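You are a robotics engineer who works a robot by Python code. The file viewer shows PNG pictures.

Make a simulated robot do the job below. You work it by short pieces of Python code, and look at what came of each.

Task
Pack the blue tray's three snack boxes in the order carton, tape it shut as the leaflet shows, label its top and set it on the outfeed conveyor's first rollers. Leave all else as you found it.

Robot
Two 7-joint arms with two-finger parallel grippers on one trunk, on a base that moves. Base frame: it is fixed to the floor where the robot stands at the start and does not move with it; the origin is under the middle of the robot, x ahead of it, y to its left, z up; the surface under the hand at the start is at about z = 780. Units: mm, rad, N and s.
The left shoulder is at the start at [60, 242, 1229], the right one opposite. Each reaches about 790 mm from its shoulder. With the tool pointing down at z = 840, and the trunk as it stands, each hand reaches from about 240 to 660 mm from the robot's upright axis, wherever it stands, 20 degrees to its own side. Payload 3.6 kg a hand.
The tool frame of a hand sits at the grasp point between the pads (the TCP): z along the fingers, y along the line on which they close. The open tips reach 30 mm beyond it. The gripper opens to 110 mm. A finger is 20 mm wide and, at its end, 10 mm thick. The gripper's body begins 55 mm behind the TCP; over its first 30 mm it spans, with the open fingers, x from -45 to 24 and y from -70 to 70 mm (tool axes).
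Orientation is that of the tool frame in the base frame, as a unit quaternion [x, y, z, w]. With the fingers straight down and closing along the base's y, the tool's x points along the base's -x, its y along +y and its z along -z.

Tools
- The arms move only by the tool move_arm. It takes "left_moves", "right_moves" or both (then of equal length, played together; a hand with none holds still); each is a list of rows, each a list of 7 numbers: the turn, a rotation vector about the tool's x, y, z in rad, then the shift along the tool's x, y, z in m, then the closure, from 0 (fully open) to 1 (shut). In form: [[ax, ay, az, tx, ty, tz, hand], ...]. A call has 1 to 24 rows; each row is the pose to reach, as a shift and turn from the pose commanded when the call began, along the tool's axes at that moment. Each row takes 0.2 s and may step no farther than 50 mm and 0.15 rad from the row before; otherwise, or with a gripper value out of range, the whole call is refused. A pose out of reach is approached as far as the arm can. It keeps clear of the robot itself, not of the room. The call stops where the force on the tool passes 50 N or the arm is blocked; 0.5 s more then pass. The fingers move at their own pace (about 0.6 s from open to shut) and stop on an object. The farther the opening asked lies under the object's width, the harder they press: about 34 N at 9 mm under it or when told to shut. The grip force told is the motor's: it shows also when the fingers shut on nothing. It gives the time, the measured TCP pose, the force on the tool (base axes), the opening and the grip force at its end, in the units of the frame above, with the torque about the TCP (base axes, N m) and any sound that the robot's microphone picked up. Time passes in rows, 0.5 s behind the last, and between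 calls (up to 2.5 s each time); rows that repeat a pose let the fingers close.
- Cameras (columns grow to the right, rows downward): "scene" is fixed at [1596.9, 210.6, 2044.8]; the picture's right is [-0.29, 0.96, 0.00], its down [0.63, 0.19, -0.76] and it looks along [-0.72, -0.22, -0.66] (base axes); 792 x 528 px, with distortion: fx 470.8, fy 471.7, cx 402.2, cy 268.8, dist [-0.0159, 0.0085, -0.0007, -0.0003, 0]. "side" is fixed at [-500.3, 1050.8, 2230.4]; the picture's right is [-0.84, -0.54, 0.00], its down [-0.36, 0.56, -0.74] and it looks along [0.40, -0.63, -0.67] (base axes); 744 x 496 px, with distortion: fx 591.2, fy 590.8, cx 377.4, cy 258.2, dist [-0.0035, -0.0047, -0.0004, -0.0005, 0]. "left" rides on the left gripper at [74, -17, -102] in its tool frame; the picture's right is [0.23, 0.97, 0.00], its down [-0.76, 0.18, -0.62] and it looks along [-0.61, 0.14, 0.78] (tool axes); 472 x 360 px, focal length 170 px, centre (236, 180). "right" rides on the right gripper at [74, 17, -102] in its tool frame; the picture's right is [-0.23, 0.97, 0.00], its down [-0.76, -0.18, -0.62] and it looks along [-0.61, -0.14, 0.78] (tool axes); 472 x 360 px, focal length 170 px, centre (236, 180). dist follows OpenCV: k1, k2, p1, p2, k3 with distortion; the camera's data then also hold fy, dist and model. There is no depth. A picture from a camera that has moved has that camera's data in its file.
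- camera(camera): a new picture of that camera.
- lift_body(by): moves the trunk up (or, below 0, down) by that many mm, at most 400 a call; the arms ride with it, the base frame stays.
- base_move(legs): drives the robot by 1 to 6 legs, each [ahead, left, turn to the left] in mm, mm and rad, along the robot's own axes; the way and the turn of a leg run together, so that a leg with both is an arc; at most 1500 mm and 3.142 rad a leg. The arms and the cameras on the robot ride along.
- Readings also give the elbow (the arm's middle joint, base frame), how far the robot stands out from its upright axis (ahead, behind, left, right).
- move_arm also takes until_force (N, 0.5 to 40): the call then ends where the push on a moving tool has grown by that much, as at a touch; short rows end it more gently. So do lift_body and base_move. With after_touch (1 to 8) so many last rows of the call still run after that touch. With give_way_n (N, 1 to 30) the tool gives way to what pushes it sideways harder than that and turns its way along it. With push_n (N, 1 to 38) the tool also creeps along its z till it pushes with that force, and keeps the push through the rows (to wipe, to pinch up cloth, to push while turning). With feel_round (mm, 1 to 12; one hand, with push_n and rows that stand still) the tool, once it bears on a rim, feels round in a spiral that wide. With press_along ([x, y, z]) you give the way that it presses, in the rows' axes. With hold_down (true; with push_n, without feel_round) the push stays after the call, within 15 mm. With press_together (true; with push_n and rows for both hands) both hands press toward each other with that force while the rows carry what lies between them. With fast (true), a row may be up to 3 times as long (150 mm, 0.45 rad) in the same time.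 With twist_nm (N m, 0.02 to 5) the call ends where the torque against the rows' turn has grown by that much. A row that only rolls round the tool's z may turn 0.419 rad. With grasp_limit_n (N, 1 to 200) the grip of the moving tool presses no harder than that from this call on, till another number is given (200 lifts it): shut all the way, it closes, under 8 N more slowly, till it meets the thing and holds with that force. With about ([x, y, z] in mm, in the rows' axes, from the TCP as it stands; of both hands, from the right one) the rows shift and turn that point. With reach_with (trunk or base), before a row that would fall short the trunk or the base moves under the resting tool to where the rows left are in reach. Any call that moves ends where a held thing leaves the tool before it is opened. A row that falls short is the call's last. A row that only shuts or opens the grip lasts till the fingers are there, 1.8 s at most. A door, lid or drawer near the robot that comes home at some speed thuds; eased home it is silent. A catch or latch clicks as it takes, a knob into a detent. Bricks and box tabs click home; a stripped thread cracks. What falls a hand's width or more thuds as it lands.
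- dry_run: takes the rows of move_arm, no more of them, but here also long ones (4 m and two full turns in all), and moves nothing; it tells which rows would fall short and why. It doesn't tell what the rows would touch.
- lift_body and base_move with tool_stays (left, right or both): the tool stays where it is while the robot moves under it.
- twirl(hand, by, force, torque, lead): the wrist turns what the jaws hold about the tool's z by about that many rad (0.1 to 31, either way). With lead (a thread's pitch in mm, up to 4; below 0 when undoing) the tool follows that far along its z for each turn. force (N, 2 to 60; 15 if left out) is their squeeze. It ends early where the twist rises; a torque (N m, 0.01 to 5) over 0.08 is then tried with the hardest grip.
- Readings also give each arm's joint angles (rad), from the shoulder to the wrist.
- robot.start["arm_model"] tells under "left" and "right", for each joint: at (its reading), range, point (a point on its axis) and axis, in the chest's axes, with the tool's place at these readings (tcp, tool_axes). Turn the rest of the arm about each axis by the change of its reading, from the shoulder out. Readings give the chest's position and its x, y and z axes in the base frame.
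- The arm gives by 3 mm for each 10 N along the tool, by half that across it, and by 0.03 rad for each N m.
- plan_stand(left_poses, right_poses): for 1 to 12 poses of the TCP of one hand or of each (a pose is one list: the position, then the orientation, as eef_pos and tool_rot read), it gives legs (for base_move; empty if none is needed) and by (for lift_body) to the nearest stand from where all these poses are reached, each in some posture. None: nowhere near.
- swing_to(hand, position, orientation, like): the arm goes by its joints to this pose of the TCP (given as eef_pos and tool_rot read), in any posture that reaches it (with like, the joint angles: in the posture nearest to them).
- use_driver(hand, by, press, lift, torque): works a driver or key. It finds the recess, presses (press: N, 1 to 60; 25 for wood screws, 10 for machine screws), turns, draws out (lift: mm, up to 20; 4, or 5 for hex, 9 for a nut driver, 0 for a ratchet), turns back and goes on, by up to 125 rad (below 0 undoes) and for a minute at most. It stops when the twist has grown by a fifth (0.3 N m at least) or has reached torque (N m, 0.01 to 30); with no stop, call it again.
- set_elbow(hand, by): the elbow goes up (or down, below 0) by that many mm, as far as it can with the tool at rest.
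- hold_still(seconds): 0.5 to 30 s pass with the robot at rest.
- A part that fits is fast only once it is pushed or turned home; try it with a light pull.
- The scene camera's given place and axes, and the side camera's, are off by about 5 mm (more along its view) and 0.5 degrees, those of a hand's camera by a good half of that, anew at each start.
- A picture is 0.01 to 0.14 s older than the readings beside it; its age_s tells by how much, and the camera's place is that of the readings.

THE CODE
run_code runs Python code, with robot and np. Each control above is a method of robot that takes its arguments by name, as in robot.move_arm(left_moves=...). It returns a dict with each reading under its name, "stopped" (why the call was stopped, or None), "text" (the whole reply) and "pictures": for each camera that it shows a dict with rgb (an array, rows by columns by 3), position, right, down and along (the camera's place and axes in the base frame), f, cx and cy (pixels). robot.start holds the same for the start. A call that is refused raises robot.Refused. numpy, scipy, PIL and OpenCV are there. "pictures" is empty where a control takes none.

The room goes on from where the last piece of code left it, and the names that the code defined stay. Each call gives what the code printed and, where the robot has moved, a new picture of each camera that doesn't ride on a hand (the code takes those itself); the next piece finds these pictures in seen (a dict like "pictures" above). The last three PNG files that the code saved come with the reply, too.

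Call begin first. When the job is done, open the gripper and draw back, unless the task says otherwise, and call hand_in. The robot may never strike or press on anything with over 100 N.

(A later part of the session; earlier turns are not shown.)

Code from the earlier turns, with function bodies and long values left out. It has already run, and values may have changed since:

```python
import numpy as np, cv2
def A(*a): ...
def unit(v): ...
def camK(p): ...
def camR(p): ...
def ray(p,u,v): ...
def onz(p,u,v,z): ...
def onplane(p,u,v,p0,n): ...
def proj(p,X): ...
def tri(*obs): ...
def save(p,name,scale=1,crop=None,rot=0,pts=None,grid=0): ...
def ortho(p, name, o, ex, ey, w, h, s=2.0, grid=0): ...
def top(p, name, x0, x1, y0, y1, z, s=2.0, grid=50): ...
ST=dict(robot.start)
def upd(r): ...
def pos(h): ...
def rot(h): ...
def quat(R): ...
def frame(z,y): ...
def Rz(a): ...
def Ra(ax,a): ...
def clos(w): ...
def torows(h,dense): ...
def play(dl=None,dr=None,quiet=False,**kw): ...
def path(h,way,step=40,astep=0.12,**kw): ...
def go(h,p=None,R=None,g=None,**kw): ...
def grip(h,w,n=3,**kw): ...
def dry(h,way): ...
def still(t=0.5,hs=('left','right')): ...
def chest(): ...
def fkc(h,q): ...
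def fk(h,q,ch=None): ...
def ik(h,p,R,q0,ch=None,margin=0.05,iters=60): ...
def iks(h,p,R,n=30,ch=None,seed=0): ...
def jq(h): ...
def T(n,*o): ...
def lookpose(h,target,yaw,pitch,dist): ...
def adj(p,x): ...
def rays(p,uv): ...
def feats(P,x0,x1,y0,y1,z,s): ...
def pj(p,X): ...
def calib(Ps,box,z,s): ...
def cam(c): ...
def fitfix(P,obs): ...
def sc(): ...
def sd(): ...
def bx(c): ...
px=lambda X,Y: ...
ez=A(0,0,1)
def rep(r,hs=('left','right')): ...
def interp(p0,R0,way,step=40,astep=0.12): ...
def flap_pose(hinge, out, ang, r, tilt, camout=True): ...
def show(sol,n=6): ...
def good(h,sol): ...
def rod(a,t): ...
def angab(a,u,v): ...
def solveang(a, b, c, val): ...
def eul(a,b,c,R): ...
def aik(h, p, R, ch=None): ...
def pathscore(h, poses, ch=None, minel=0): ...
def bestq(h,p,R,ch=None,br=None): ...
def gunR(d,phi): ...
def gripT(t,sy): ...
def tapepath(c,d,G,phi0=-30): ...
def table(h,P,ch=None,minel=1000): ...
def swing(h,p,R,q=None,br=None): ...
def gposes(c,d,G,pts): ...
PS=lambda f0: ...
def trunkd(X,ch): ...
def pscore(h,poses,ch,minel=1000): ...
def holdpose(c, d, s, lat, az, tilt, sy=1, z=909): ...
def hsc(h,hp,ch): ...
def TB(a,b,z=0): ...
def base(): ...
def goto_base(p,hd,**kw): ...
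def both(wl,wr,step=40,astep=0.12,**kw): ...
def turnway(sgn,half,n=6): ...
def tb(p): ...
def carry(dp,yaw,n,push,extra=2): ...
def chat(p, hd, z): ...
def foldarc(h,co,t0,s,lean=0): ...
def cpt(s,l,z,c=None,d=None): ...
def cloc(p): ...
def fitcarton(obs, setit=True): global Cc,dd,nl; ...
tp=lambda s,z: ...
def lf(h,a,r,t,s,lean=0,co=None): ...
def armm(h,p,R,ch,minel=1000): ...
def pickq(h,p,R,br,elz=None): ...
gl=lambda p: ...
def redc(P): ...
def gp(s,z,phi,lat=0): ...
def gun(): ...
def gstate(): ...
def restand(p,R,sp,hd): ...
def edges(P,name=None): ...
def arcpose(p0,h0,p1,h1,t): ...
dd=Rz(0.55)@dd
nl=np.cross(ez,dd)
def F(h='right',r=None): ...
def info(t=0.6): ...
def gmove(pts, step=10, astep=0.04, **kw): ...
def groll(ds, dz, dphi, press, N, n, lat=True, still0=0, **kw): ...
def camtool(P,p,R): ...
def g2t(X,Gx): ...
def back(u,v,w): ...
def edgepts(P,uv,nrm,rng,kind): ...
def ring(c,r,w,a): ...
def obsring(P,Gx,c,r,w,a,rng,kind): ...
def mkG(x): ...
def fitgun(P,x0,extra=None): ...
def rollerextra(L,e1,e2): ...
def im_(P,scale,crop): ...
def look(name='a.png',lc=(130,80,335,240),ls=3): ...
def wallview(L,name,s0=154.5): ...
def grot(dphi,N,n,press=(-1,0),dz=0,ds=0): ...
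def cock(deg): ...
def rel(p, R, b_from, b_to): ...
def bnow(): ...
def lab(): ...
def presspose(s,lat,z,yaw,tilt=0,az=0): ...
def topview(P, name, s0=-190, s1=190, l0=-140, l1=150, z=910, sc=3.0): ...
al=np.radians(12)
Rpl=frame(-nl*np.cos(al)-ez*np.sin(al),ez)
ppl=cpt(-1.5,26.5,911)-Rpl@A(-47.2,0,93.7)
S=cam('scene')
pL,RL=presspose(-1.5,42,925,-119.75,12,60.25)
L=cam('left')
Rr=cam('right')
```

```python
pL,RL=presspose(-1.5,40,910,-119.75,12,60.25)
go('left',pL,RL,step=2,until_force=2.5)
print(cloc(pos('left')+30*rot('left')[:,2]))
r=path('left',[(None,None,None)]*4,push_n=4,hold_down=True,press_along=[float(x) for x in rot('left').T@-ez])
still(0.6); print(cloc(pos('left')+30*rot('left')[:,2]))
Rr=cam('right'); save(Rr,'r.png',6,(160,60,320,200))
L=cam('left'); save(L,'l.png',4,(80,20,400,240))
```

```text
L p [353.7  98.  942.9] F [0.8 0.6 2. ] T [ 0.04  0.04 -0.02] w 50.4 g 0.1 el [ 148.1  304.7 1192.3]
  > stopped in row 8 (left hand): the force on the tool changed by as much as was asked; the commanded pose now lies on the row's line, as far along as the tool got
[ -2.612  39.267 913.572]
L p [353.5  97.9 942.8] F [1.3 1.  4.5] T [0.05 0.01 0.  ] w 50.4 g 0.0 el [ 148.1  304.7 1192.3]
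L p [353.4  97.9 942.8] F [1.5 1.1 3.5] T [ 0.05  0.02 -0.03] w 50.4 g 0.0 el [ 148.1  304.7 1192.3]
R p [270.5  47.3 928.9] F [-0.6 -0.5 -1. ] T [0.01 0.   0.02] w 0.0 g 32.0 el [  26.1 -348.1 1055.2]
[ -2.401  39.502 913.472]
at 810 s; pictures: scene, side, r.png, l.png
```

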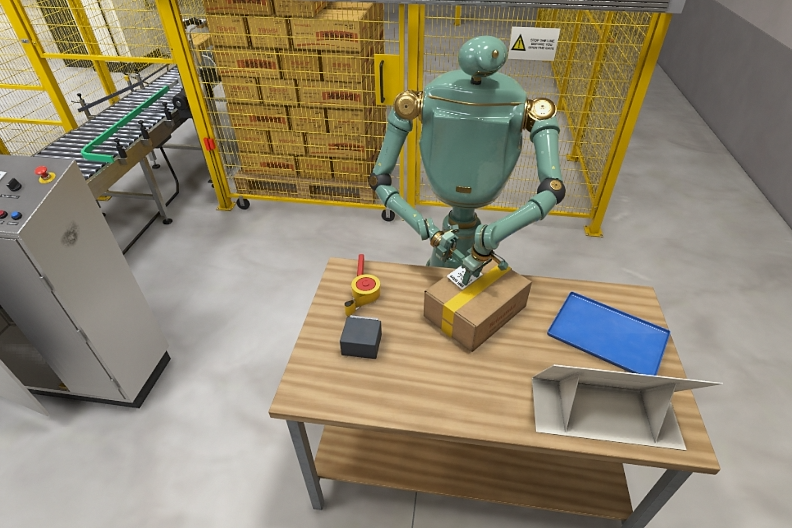

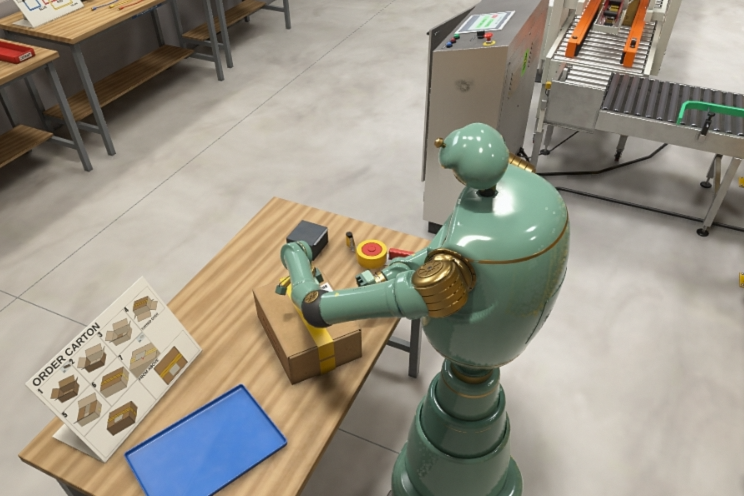

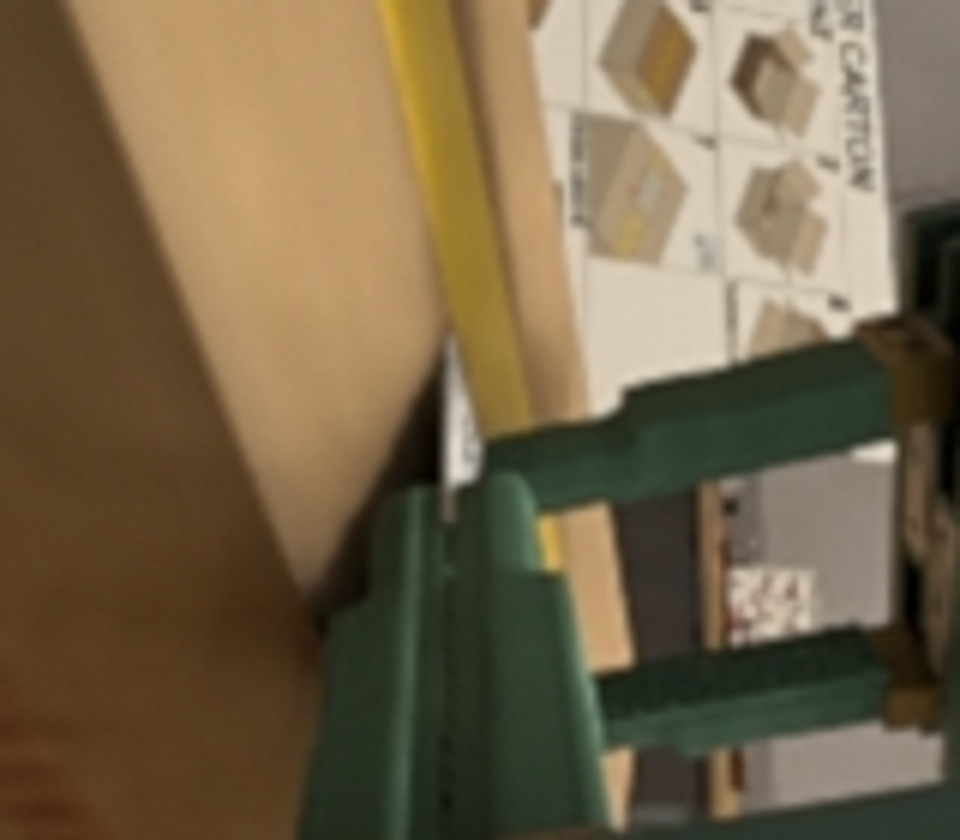

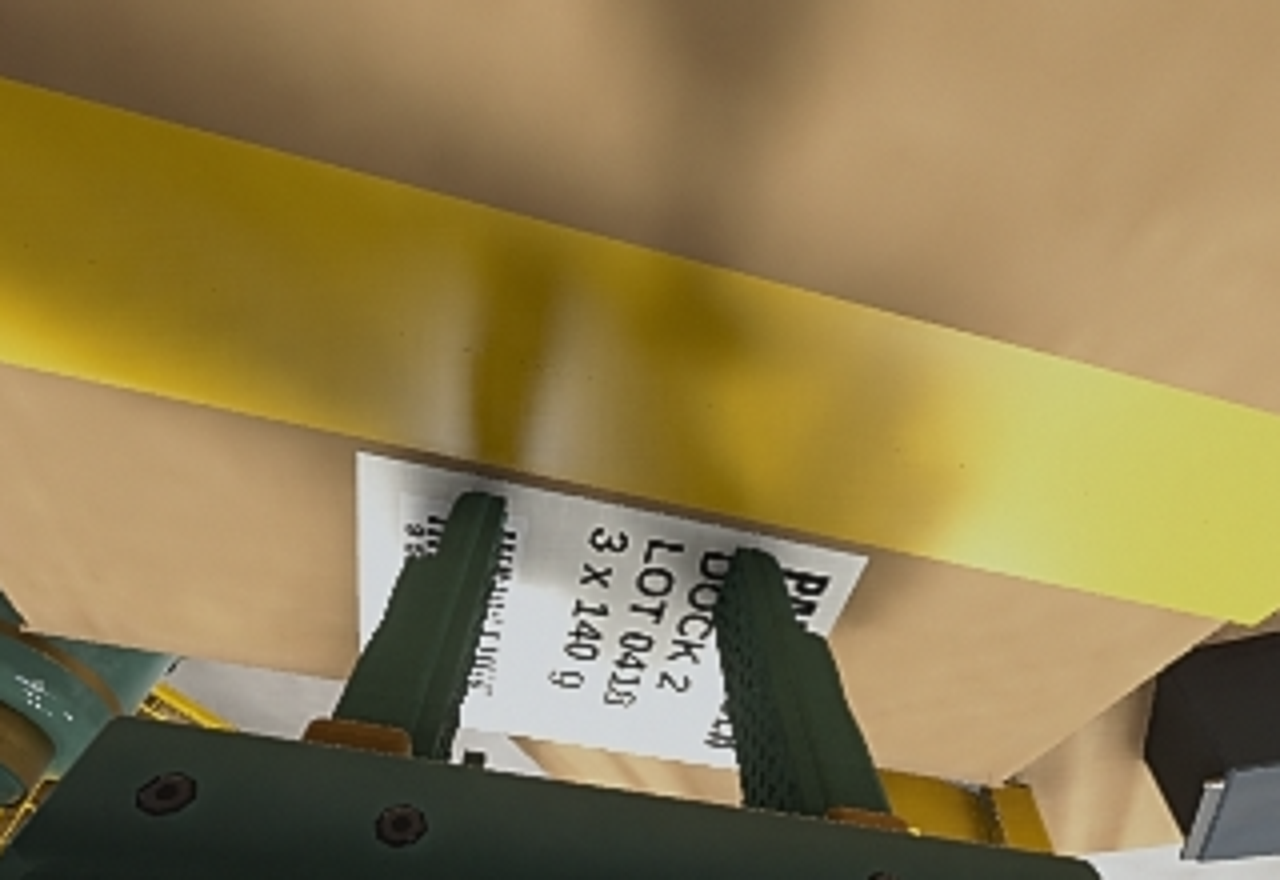

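```python
p=pos('right'); z=rot('right')[:,2]
path('right',[(p+ez*0.8,None,clos(3.5)),(p+ez*1.6,None,clos(6)),(None,None,clos(6)),(None,None,clos(6))])
p=pos('right')
r=path('right',[(p+nl*24,None,None)],step=3)
path('right',[(p+nl*70+ez*10,None,None)],step=12)
still(0.6); print(cloc(pos('left')+30*rot('left')[:,2]))
Rr=cam('right'); save(Rr,'r.png',6,(160,60,320,200))
L=cam('left'); save(L,'l.png',4,(80,20,400,240)); topview(L,'t.png',-90,90,0,130,z=910,sc=6)
```

```text
R p [269.8  46.2 930.6] F [-0.4  0.  -0.2] T [ 0.01 -0.01  0.01] w 6.2 g 0.3 el [  28.6 -347.  1055.4]
R p [259.1  27.1 930.5] F [ 0.2 -0.2  0.5] T [-0.02 -0.02 -0.01] w 6.2 g 0.1 el [  17.1 -367.7 1057.3]
R p [234.1 -16.7 942.7] F [-0.5 -0.2  1.3] T [ 0.02 -0.03  0.01] w 6.2 g 0.1 el [  -7.8 -411.1 1071.7]
L p [353.3  97.9 942.5] F [-0.7  0.6  3.3] T [0.07 0.02 0.02] w 50.4 g 0.1 el [ 148.1  304.7 1192.3]
R p [234.4 -16.4 942.2] F [-0.2  0.1 -0.3] T [-0.01  0.01  0.  ] w 6.2 g 0.0 el [  -6.5 -410.4 1070.4]
[ -2.32   39.549 913.171]
at 817 s; pictures: scene, side, r.png, l.png, t.png
```

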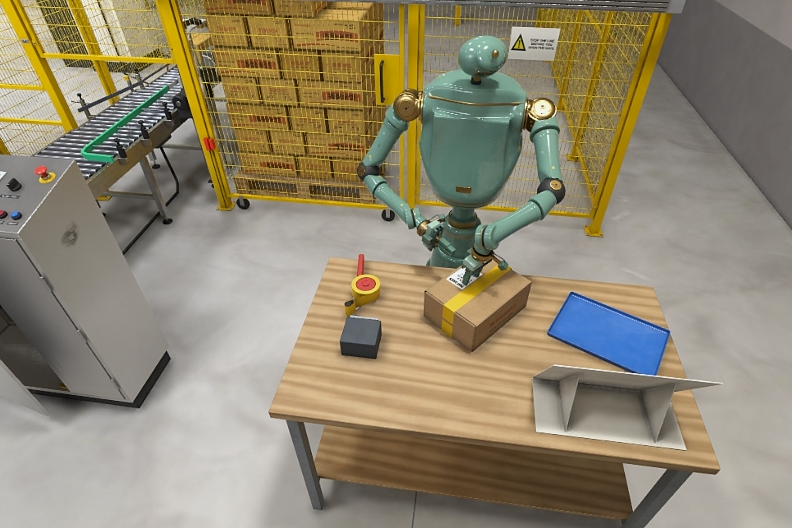

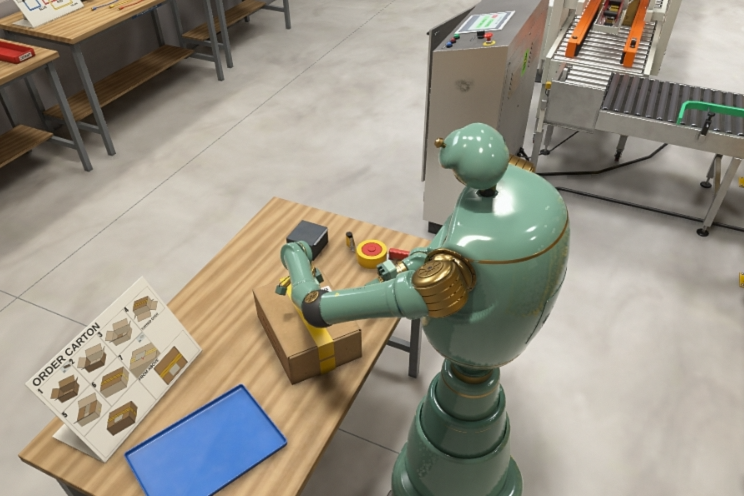

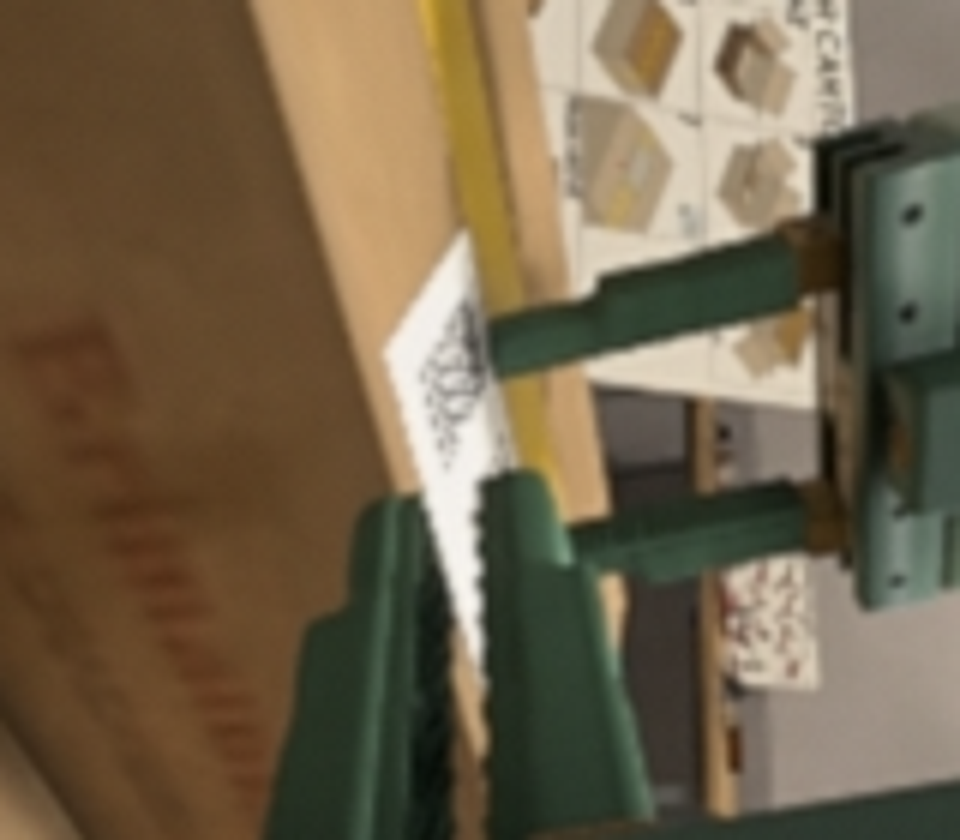

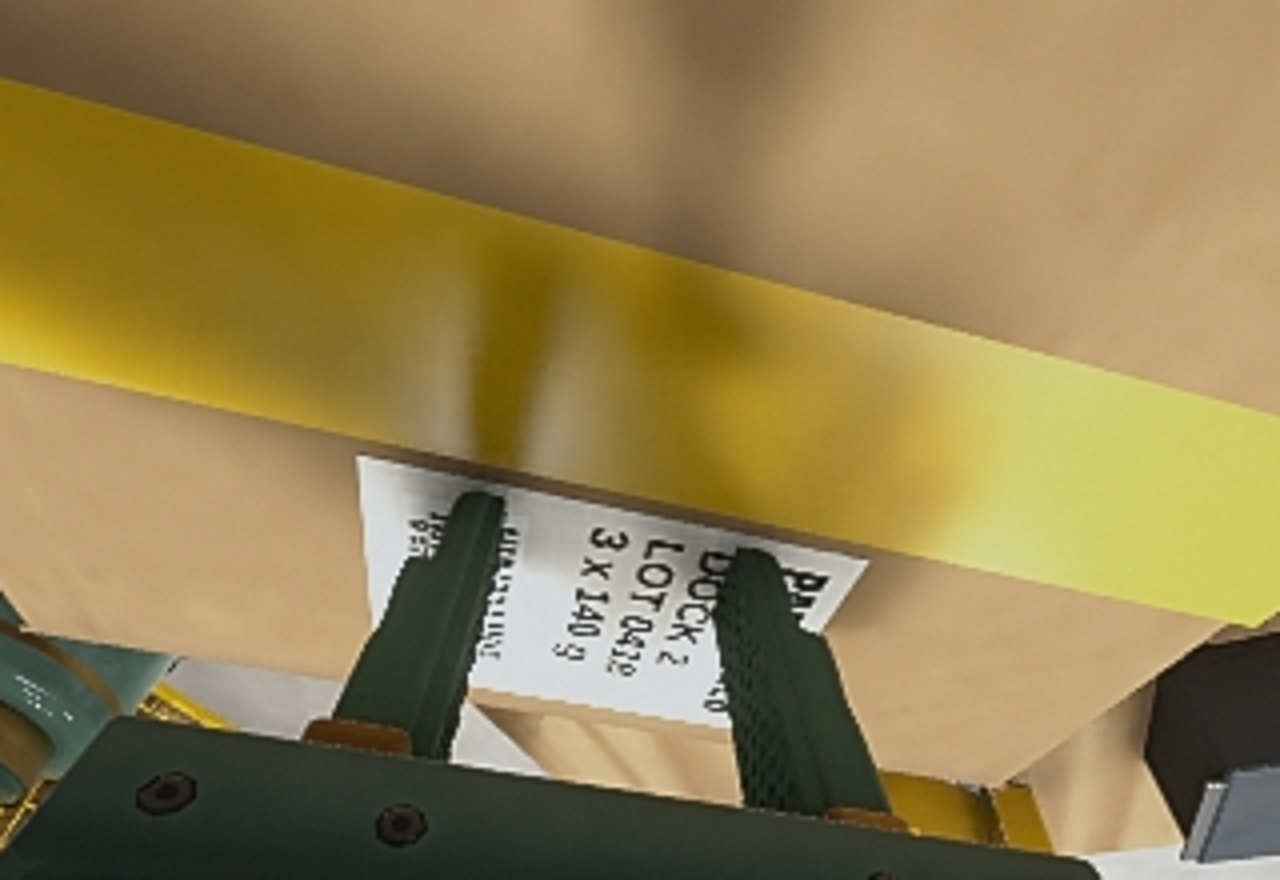

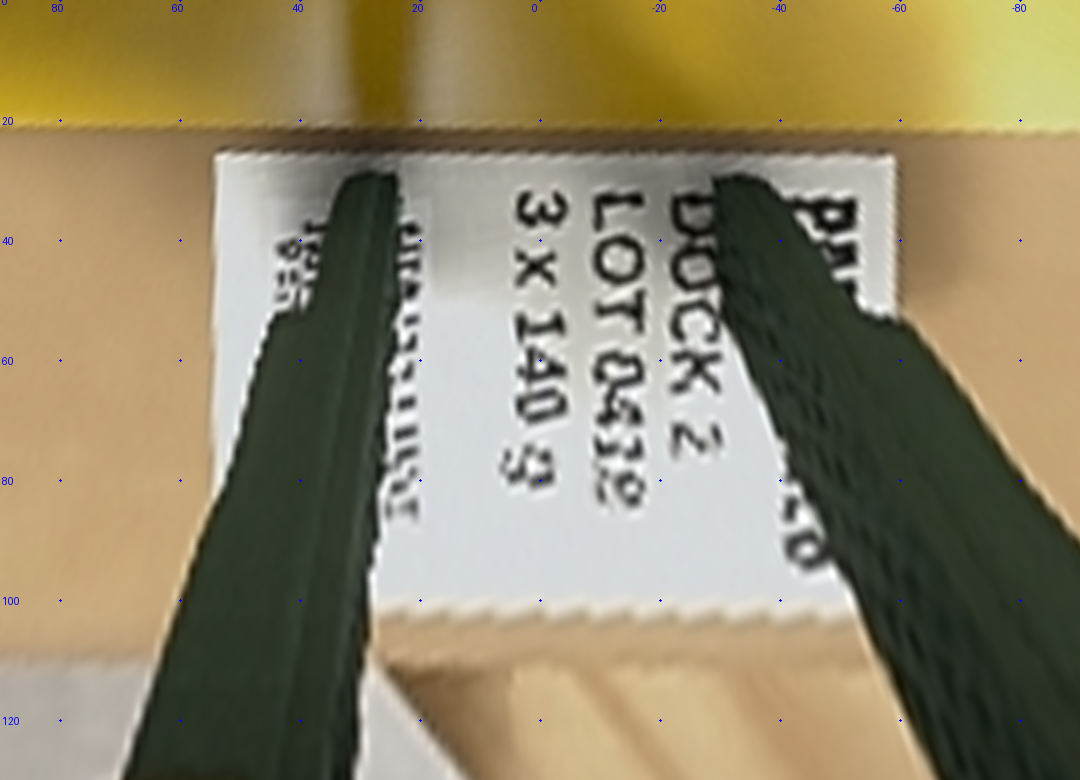

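```python
go('right',pos('right')+nl*50+ez*40,None,clos(60))
def dab(N,n=6):
    r=path('left',[(None,None,None)]*n,push_n=N,press_along=[float(x) for x in rot('left').T@-ez],quiet=True)
    print('  dab',cloc(pos('left')+30*rot('left')[:,2]).round(1),'F',A(r['left_contact_force']),'w',r['left_grip_width'],[l for l in r['text'].split('\n') if 'heard' in l],r['stopped'])
dab(12,8)
go('left',pos('left')+ez*12,None,step=6,quiet=True)
for lat,w in((64,0),(64,84),(90,84),(38,84),(90,20),(38,20)):
    pL,RL=presspose(-2.5,lat,918,-119.75,2,60.25)
    path('left',[(pL,RL,clos(w))]*1+[(None,None,clos(w))]*5,step=12,quiet=True)
    go('left',pL-ez*10,RL,step=3,until_force=4,quiet=True)
    dab(14,7)
    go('left',pL+ez*2,RL,step=6,quiet=True)
pL,RL=presspose(-2.5,30,990,-119.75,12,60.25)
go('left',pL,RL,0.)
L=cam('left'); topview(L,'t.png',-90,90,0,130,z=910,sc=6)
Rr=cam('right'); save(Rr,'r.png',5,(120,30,330,210))
```

```text
R p [208.3 -57.1 980.2] F [ 0.1 -0.1  0.3] T [0.01 0.01 0.  ] w 59.9 g 0.0 el [ -40.5 -453.2 1087.7]
  dab [ -2.3  40.  913. ] F [-1.1  0.6 13.2] w 50.4 [] None
L p [337.9  71.9 939.7] F [-1.4 -0.1  1.2] T [0.   0.   0.02] w 0.2 g 7.8 el [ 153.1  292.7 1195.9]
  > stopped in row 4 (left hand): the force on the tool changed by as much as was asked; the commanded pose now lies on the row's line, as far along as the tool got
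  dab [ -1.7  64.5 909.4] F [-1.8 -0.4 13.9] w 0.2 [] None
L p [338.6  72.  940.2] F [-0.4  0.3  0.3] T [ 0.02  0.   -0.01] w 84.6 g 0.0 el [ 155.4  288.2 1197.5]
  > stopped in row 4 (left hand): the force on the tool changed by as much as was asked; the commanded pose now lies on the row's line, as far along as the tool got
  dab [ -2.   64.1 909.8] F [-0.6  1.5 14.3] w 84.6 [] None
L p [326.5  49.6 940.9] F [-0.6  1.   1.7] T [0.02 0.   0.01] w 84.6 g 0.0 el [ 156.2  277.4 1195.9]
  > stopped in row 4 (left hand): the force on the tool changed by as much as was asked; the commanded pose now lies on the row's line, as far along as the tool got
  dab [ -2.9  89.4 910.5] F [-0.7  0.8 13.2] w 84.6 [] None
L p [353.5  94.6 940.2] F [-0.2  0.8  1. ] T [ 0.01 -0.03 -0.01] w 84.6 g 0.1 el [ 154.6  297.3 1202. ]
  > stopped in row 4 (left hand): the force on the tool changed by as much as was asked; the commanded pose now lies on the row's line, as far along as the tool got
  dab [ -2.5  37.7 910.6] F [-2.3  2.4 14.5] w 84.6 [] None
L p [326.6  49.8 940.6] F [-1.8  0.8  1.1] T [0.05 0.02 0.02] w 20.3 g 0.1 el [ 156.3  278.5 1193.8]
  > stopped in row 3 (left hand): the force on the tool changed by as much as was asked; the commanded pose now lies on the row's line, as far along as the tool got
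  dab [ -3.2  89.4 910.2] F [-1.2  3.1 15. ] w 20.3 [] None
L p [351.5  95.3 941.9] F [-0.5 -0.4  2. ] T [-0.01  0.   -0.03] w 20.3 g 0.0 el [ 156.4  297.8 1203.8]
  > stopped in row 4 (left hand): the force on the tool changed by as much as was asked; the commanded pose now lies on the row's line, as far along as the tool got
  dab [ -2.7  38.2 909.6] F [-1.3  1.9 14.9] w 20.3 [] None
L p [ 357.6  107.1 1020.3] F [0.3 0.6 0.2] T [0.   0.01 0.  ] w 109.8 g 0.1 el [ 160.4  329.4 1237.3]
at 861 s; pictures: scene, side, t.png, r.png
```

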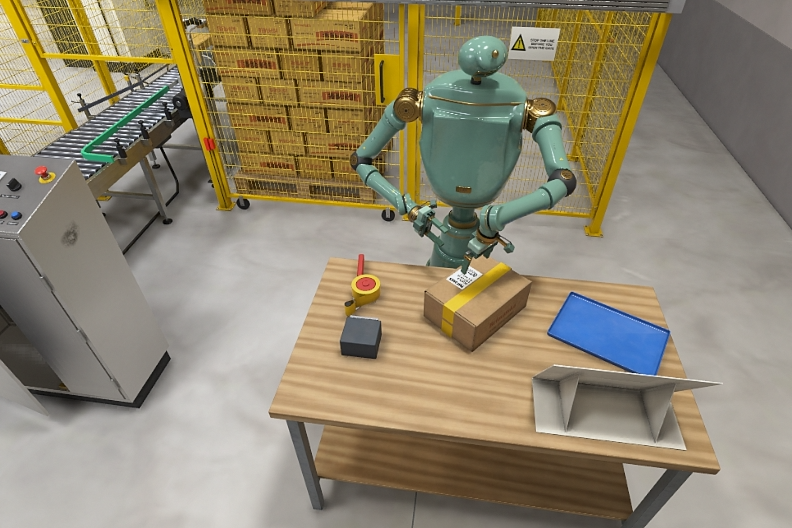

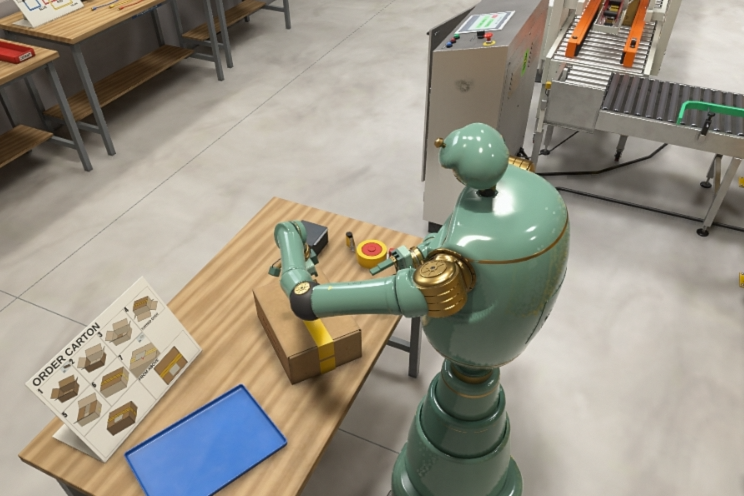

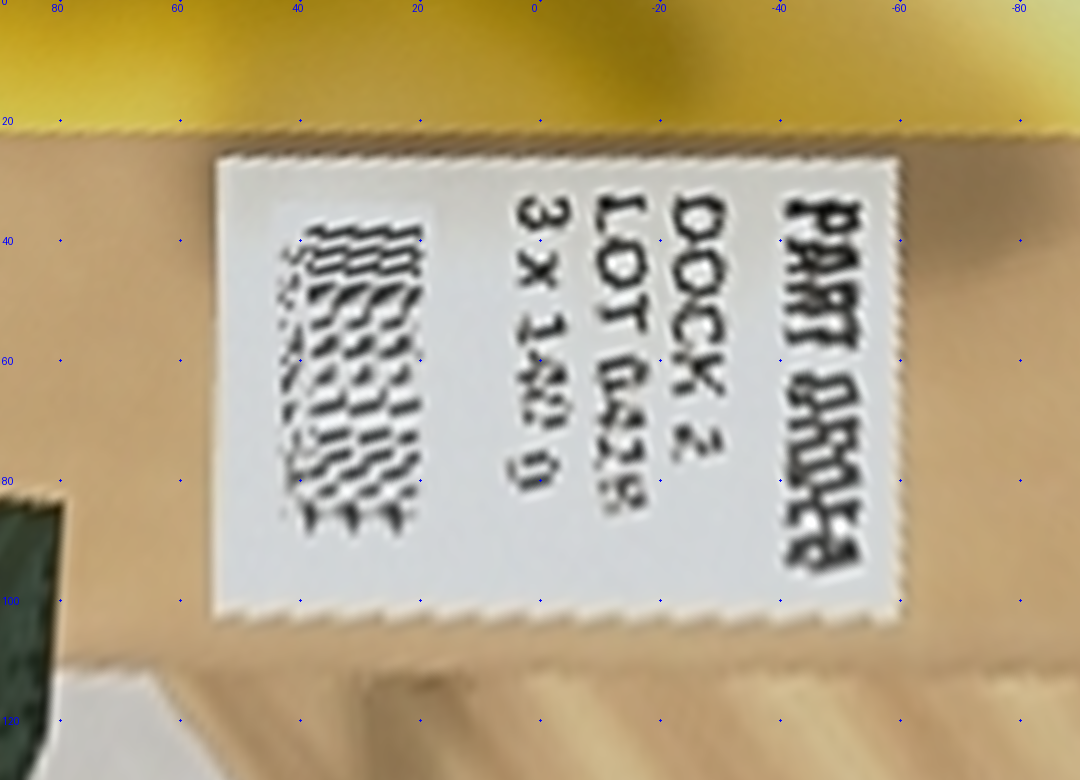

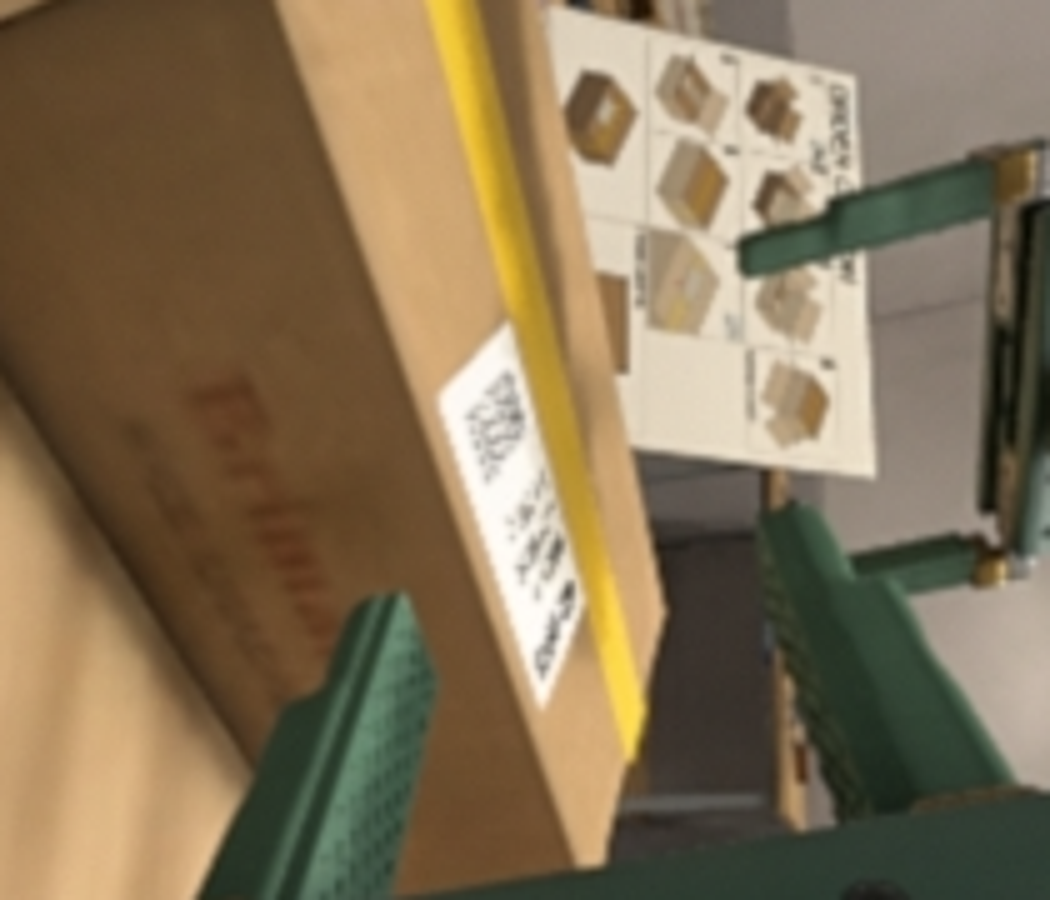

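```python
pL,RL=presspose(-10,64,918,-119.75,2,60.25)
path('left',[(pL,RL,clos(10))]+[(None,None,clos(10))]*5,step=20,quiet=True)
go('left',pL-ez*10,RL,step=3,until_force=2.5,quiet=True)
dab(2.5,4)
r=go('left',pos('left')+dd*14,None,step=1.5,push_n=2.5,press_along=[float(x) for x in rot('left').T@-ez])
print(cloc(pos('left')+30*rot('left')[:,2]))
go('left',pos('left')+ez*12,None,step=6,quiet=True)
pL,RL=presspose(-2.5,30,990,-119.75,12,60.25)
path('left',[(pL,RL,0.),(None,None,0.),(None,None,0.)])
L=cam('left'); topview(L,'t.png',-90,90,0,130,z=910,sc=6); topview(L,'t2.png')
```

```text
L p [343.7  67.4 939.9] F [ 0.7 -1.3 -0.2] T [0.02 0.01 0.02] w 33.4 g 0.1 el [ 160.9  284.7 1202. ]
  > stopped in row 3 (left hand): the force on the tool changed by as much as was asked; the commanded pose now lies on the row's line, as far along as the tool got
  dab [ -9.1  65.5 909.2] F [0.3 1.  3. ] w 10.3 [] None
L p [331.6  73.8 939.6] F [ 1.1 -1.5  3.5] T [ 0.04 -0.04 -0.01] w 10.3 g 0.0 el [ 153.2  297.  1197.8]
[  4.556  65.875 909.615]
L p [ 357.2  107.  1020. ] F [ 1.1 -0.3  0.3] T [-0.01  0.    0.02] w 109.9 g 0.0 el [ 159.1  333.3 1238.3]
at 872 s; pictures: scene, side, t.png, t2.png
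```

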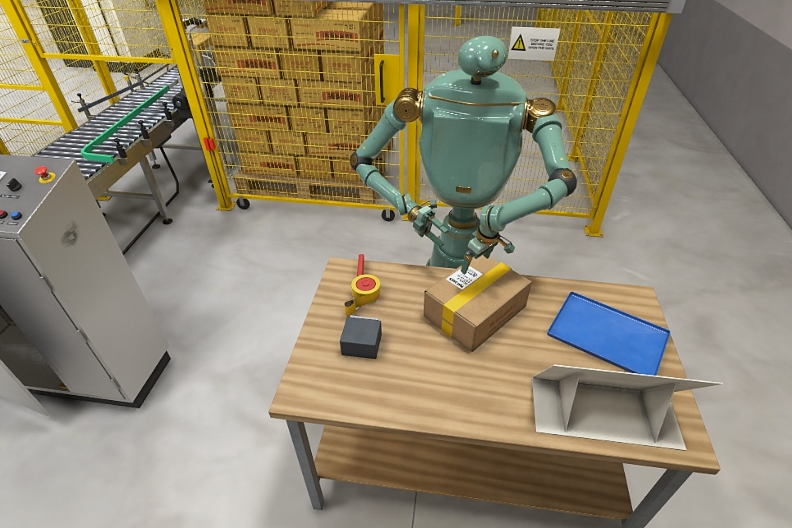

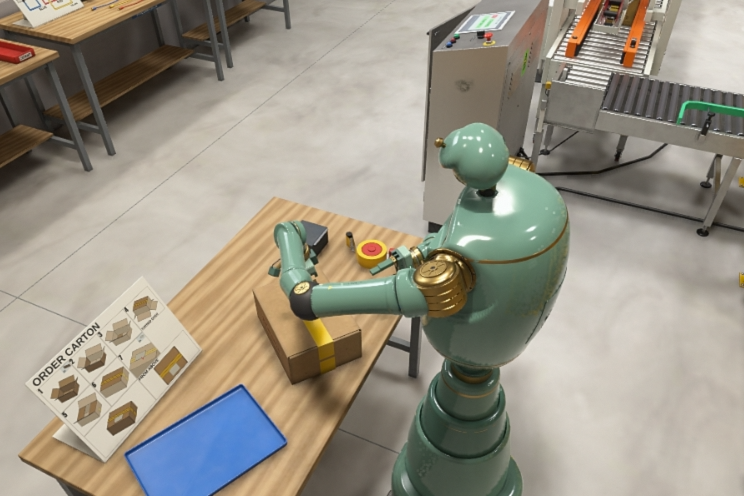

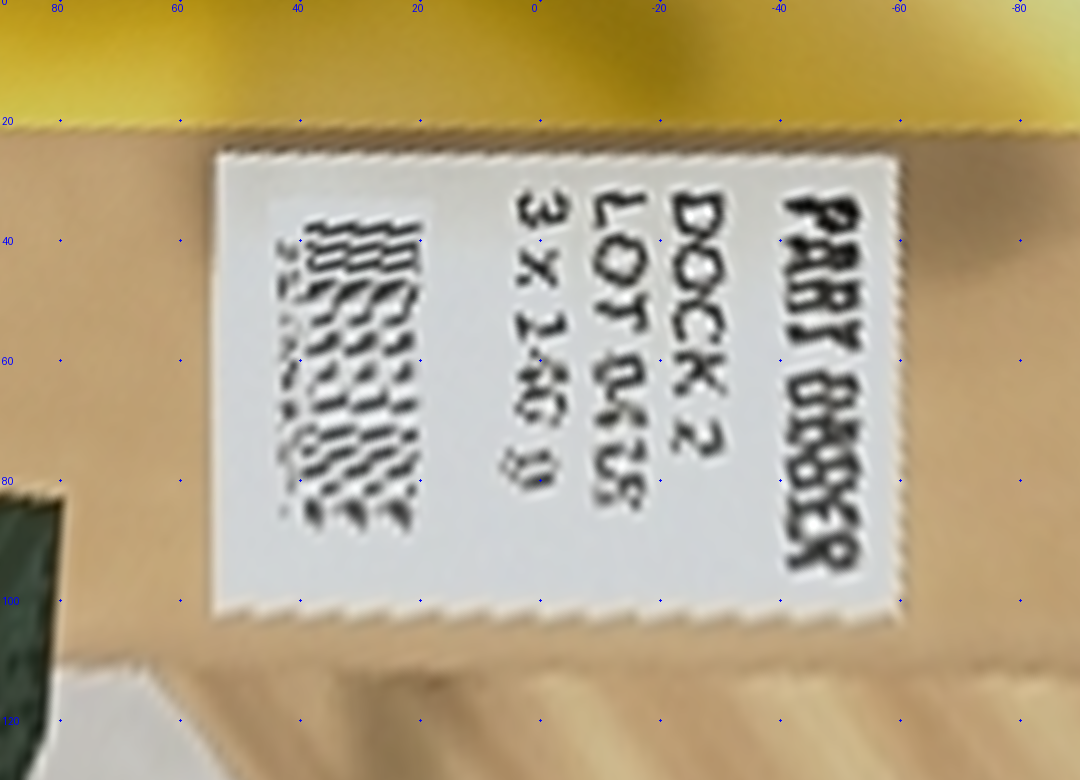

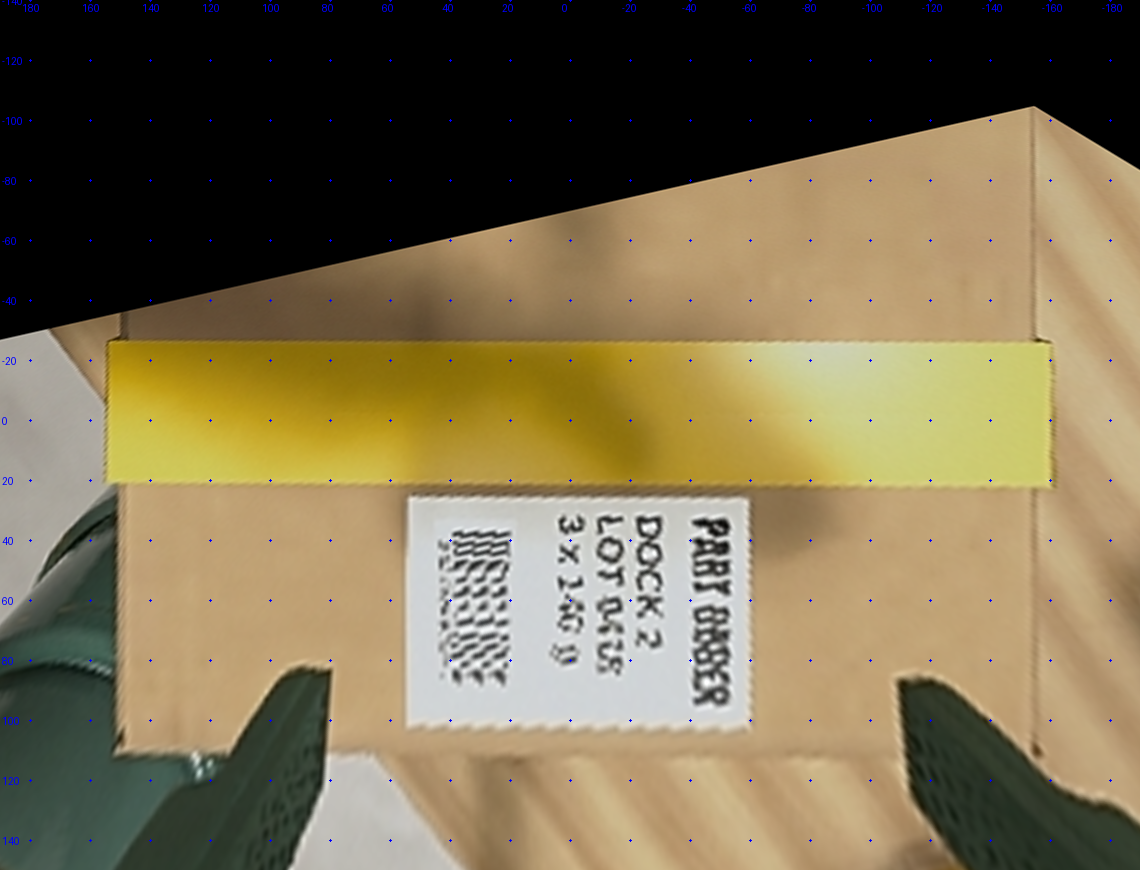

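```python
go('left',pos('left')+A(-60,120,90))
go('right',pos('right')+A(0,-80,100))
S=cam('scene'); D=cam('side')
print('foot',tri((S,167,220.5),(D,702,232)))
print('rail end',tri((S,112.5,160.8),(D,678.3,123.3)))
print('knob',tri((S,116,139.5),(D,710.8,114)))
print('rail corner top',tri((S,83,149.5),(D,686,101)))
for z in(700,740,780):
    print(z,[onz(D,*uv,z).round() for uv in[(604.5,108.3),(615,72.5),(744,136),(744,94),(678,122)]])
    print('   ',[onz(S,*uv,z).round() for uv in[(86,179),(113,161),(36,155),(178,66)]])
save(D,'d.png',6,(530,40,744,200),grid=10)
```

```text
L p [ 298.3  227.5 1110.2] F [ 0.1 -0.7  0.7] T [-0.01  0.04  0.02] w 109.9 g 0.0 el [  95.3  448.  1290.5]
R p [ 208.2 -137.3 1081.8] F [-0.1  0.1  0.8] T [ 0.    0.01 -0.03] w 59.9 g 0.1 el [ -46.2 -531.9 1183.9]
foot (array([ -638.607, -2268.203,    19.182]), [1.4, 1.4])
rail end (array([ -311.301, -2134.069,   699.807]), [0.6, 0.6])
knob (array([ -438.514, -2187.129,   767.345]), [1.0, 1.0])
rail corner top (array([ -298.179, -2306.279,   752.197]), [2.8, 2.8])
700 [array([   64., -2084.,   700.]), array([  147., -2569.,   700.]), array([ -622., -2180.,   700.]), array([ -550., -2689.,   700.]), array([ -307., -2146.,   700.])]
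    [array([  -99., -2126.,   700.]), array([ -311., -2130.,   700.]), array([ -242., -2635.,   700.]), array([-1846., -2810.,   700.])]
740 [array([   49., -2002.,   740.]), array([  131., -2475.,   740.]), array([ -619., -2095.,   740.]), array([ -549., -2591.,   740.]), array([ -312., -2062.,   740.])]
    [array([  -48., -2057.,   740.]), array([ -254., -2060.,   740.]), array([ -187., -2550.,   740.]), array([-1744., -2719.,   740.])]
780 [array([   34., -1920.,   780.]), array([  114., -2380.,   780.]), array([ -615., -2011.,   780.]), array([ -547., -2493.,   780.]), array([ -317., -1979.,   780.])]
    [array([    2., -1987.,   780.]), array([ -197., -1991.,   780.]), array([ -133., -2465.,   780.]), array([-1641., -2629.,   780.])]
at 877 s; pictures: scene, side, d.png
```

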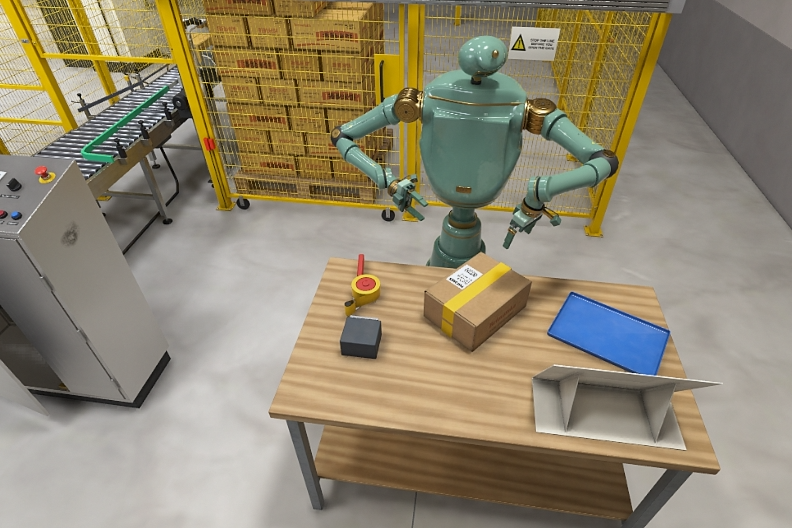

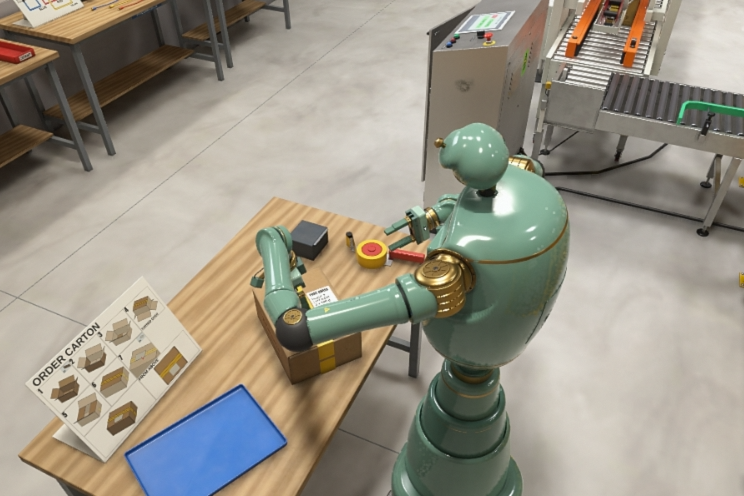

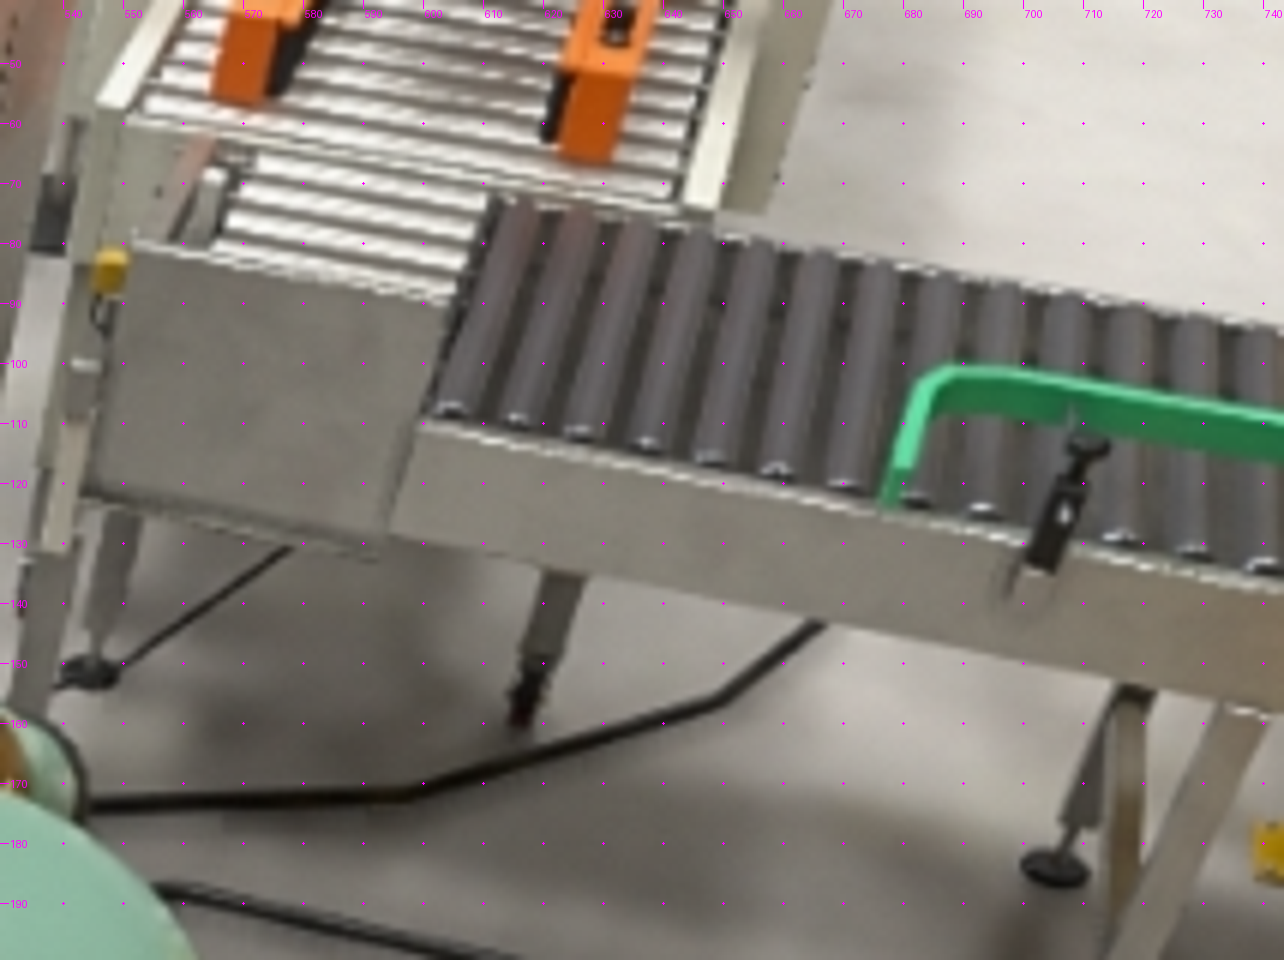

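```python
im1=top(S,None,-1600,1000,-2800,600,0,s=0.3,grid=200); im2=top(D,None,-1600,1000,-2800,600,0,s=0.3,grid=200)
im1.save('f1.png'); im2.save('f2.png')
top(D,'f3.png',-700,500,-2900,-1900,705,s=1.1,grid=100)
print(ST['stands out'])
```

```text
[524.0, 292.0, 521.0, 590.0]
at 877 s; pictures: f1.png, f2.png, f3.png
```

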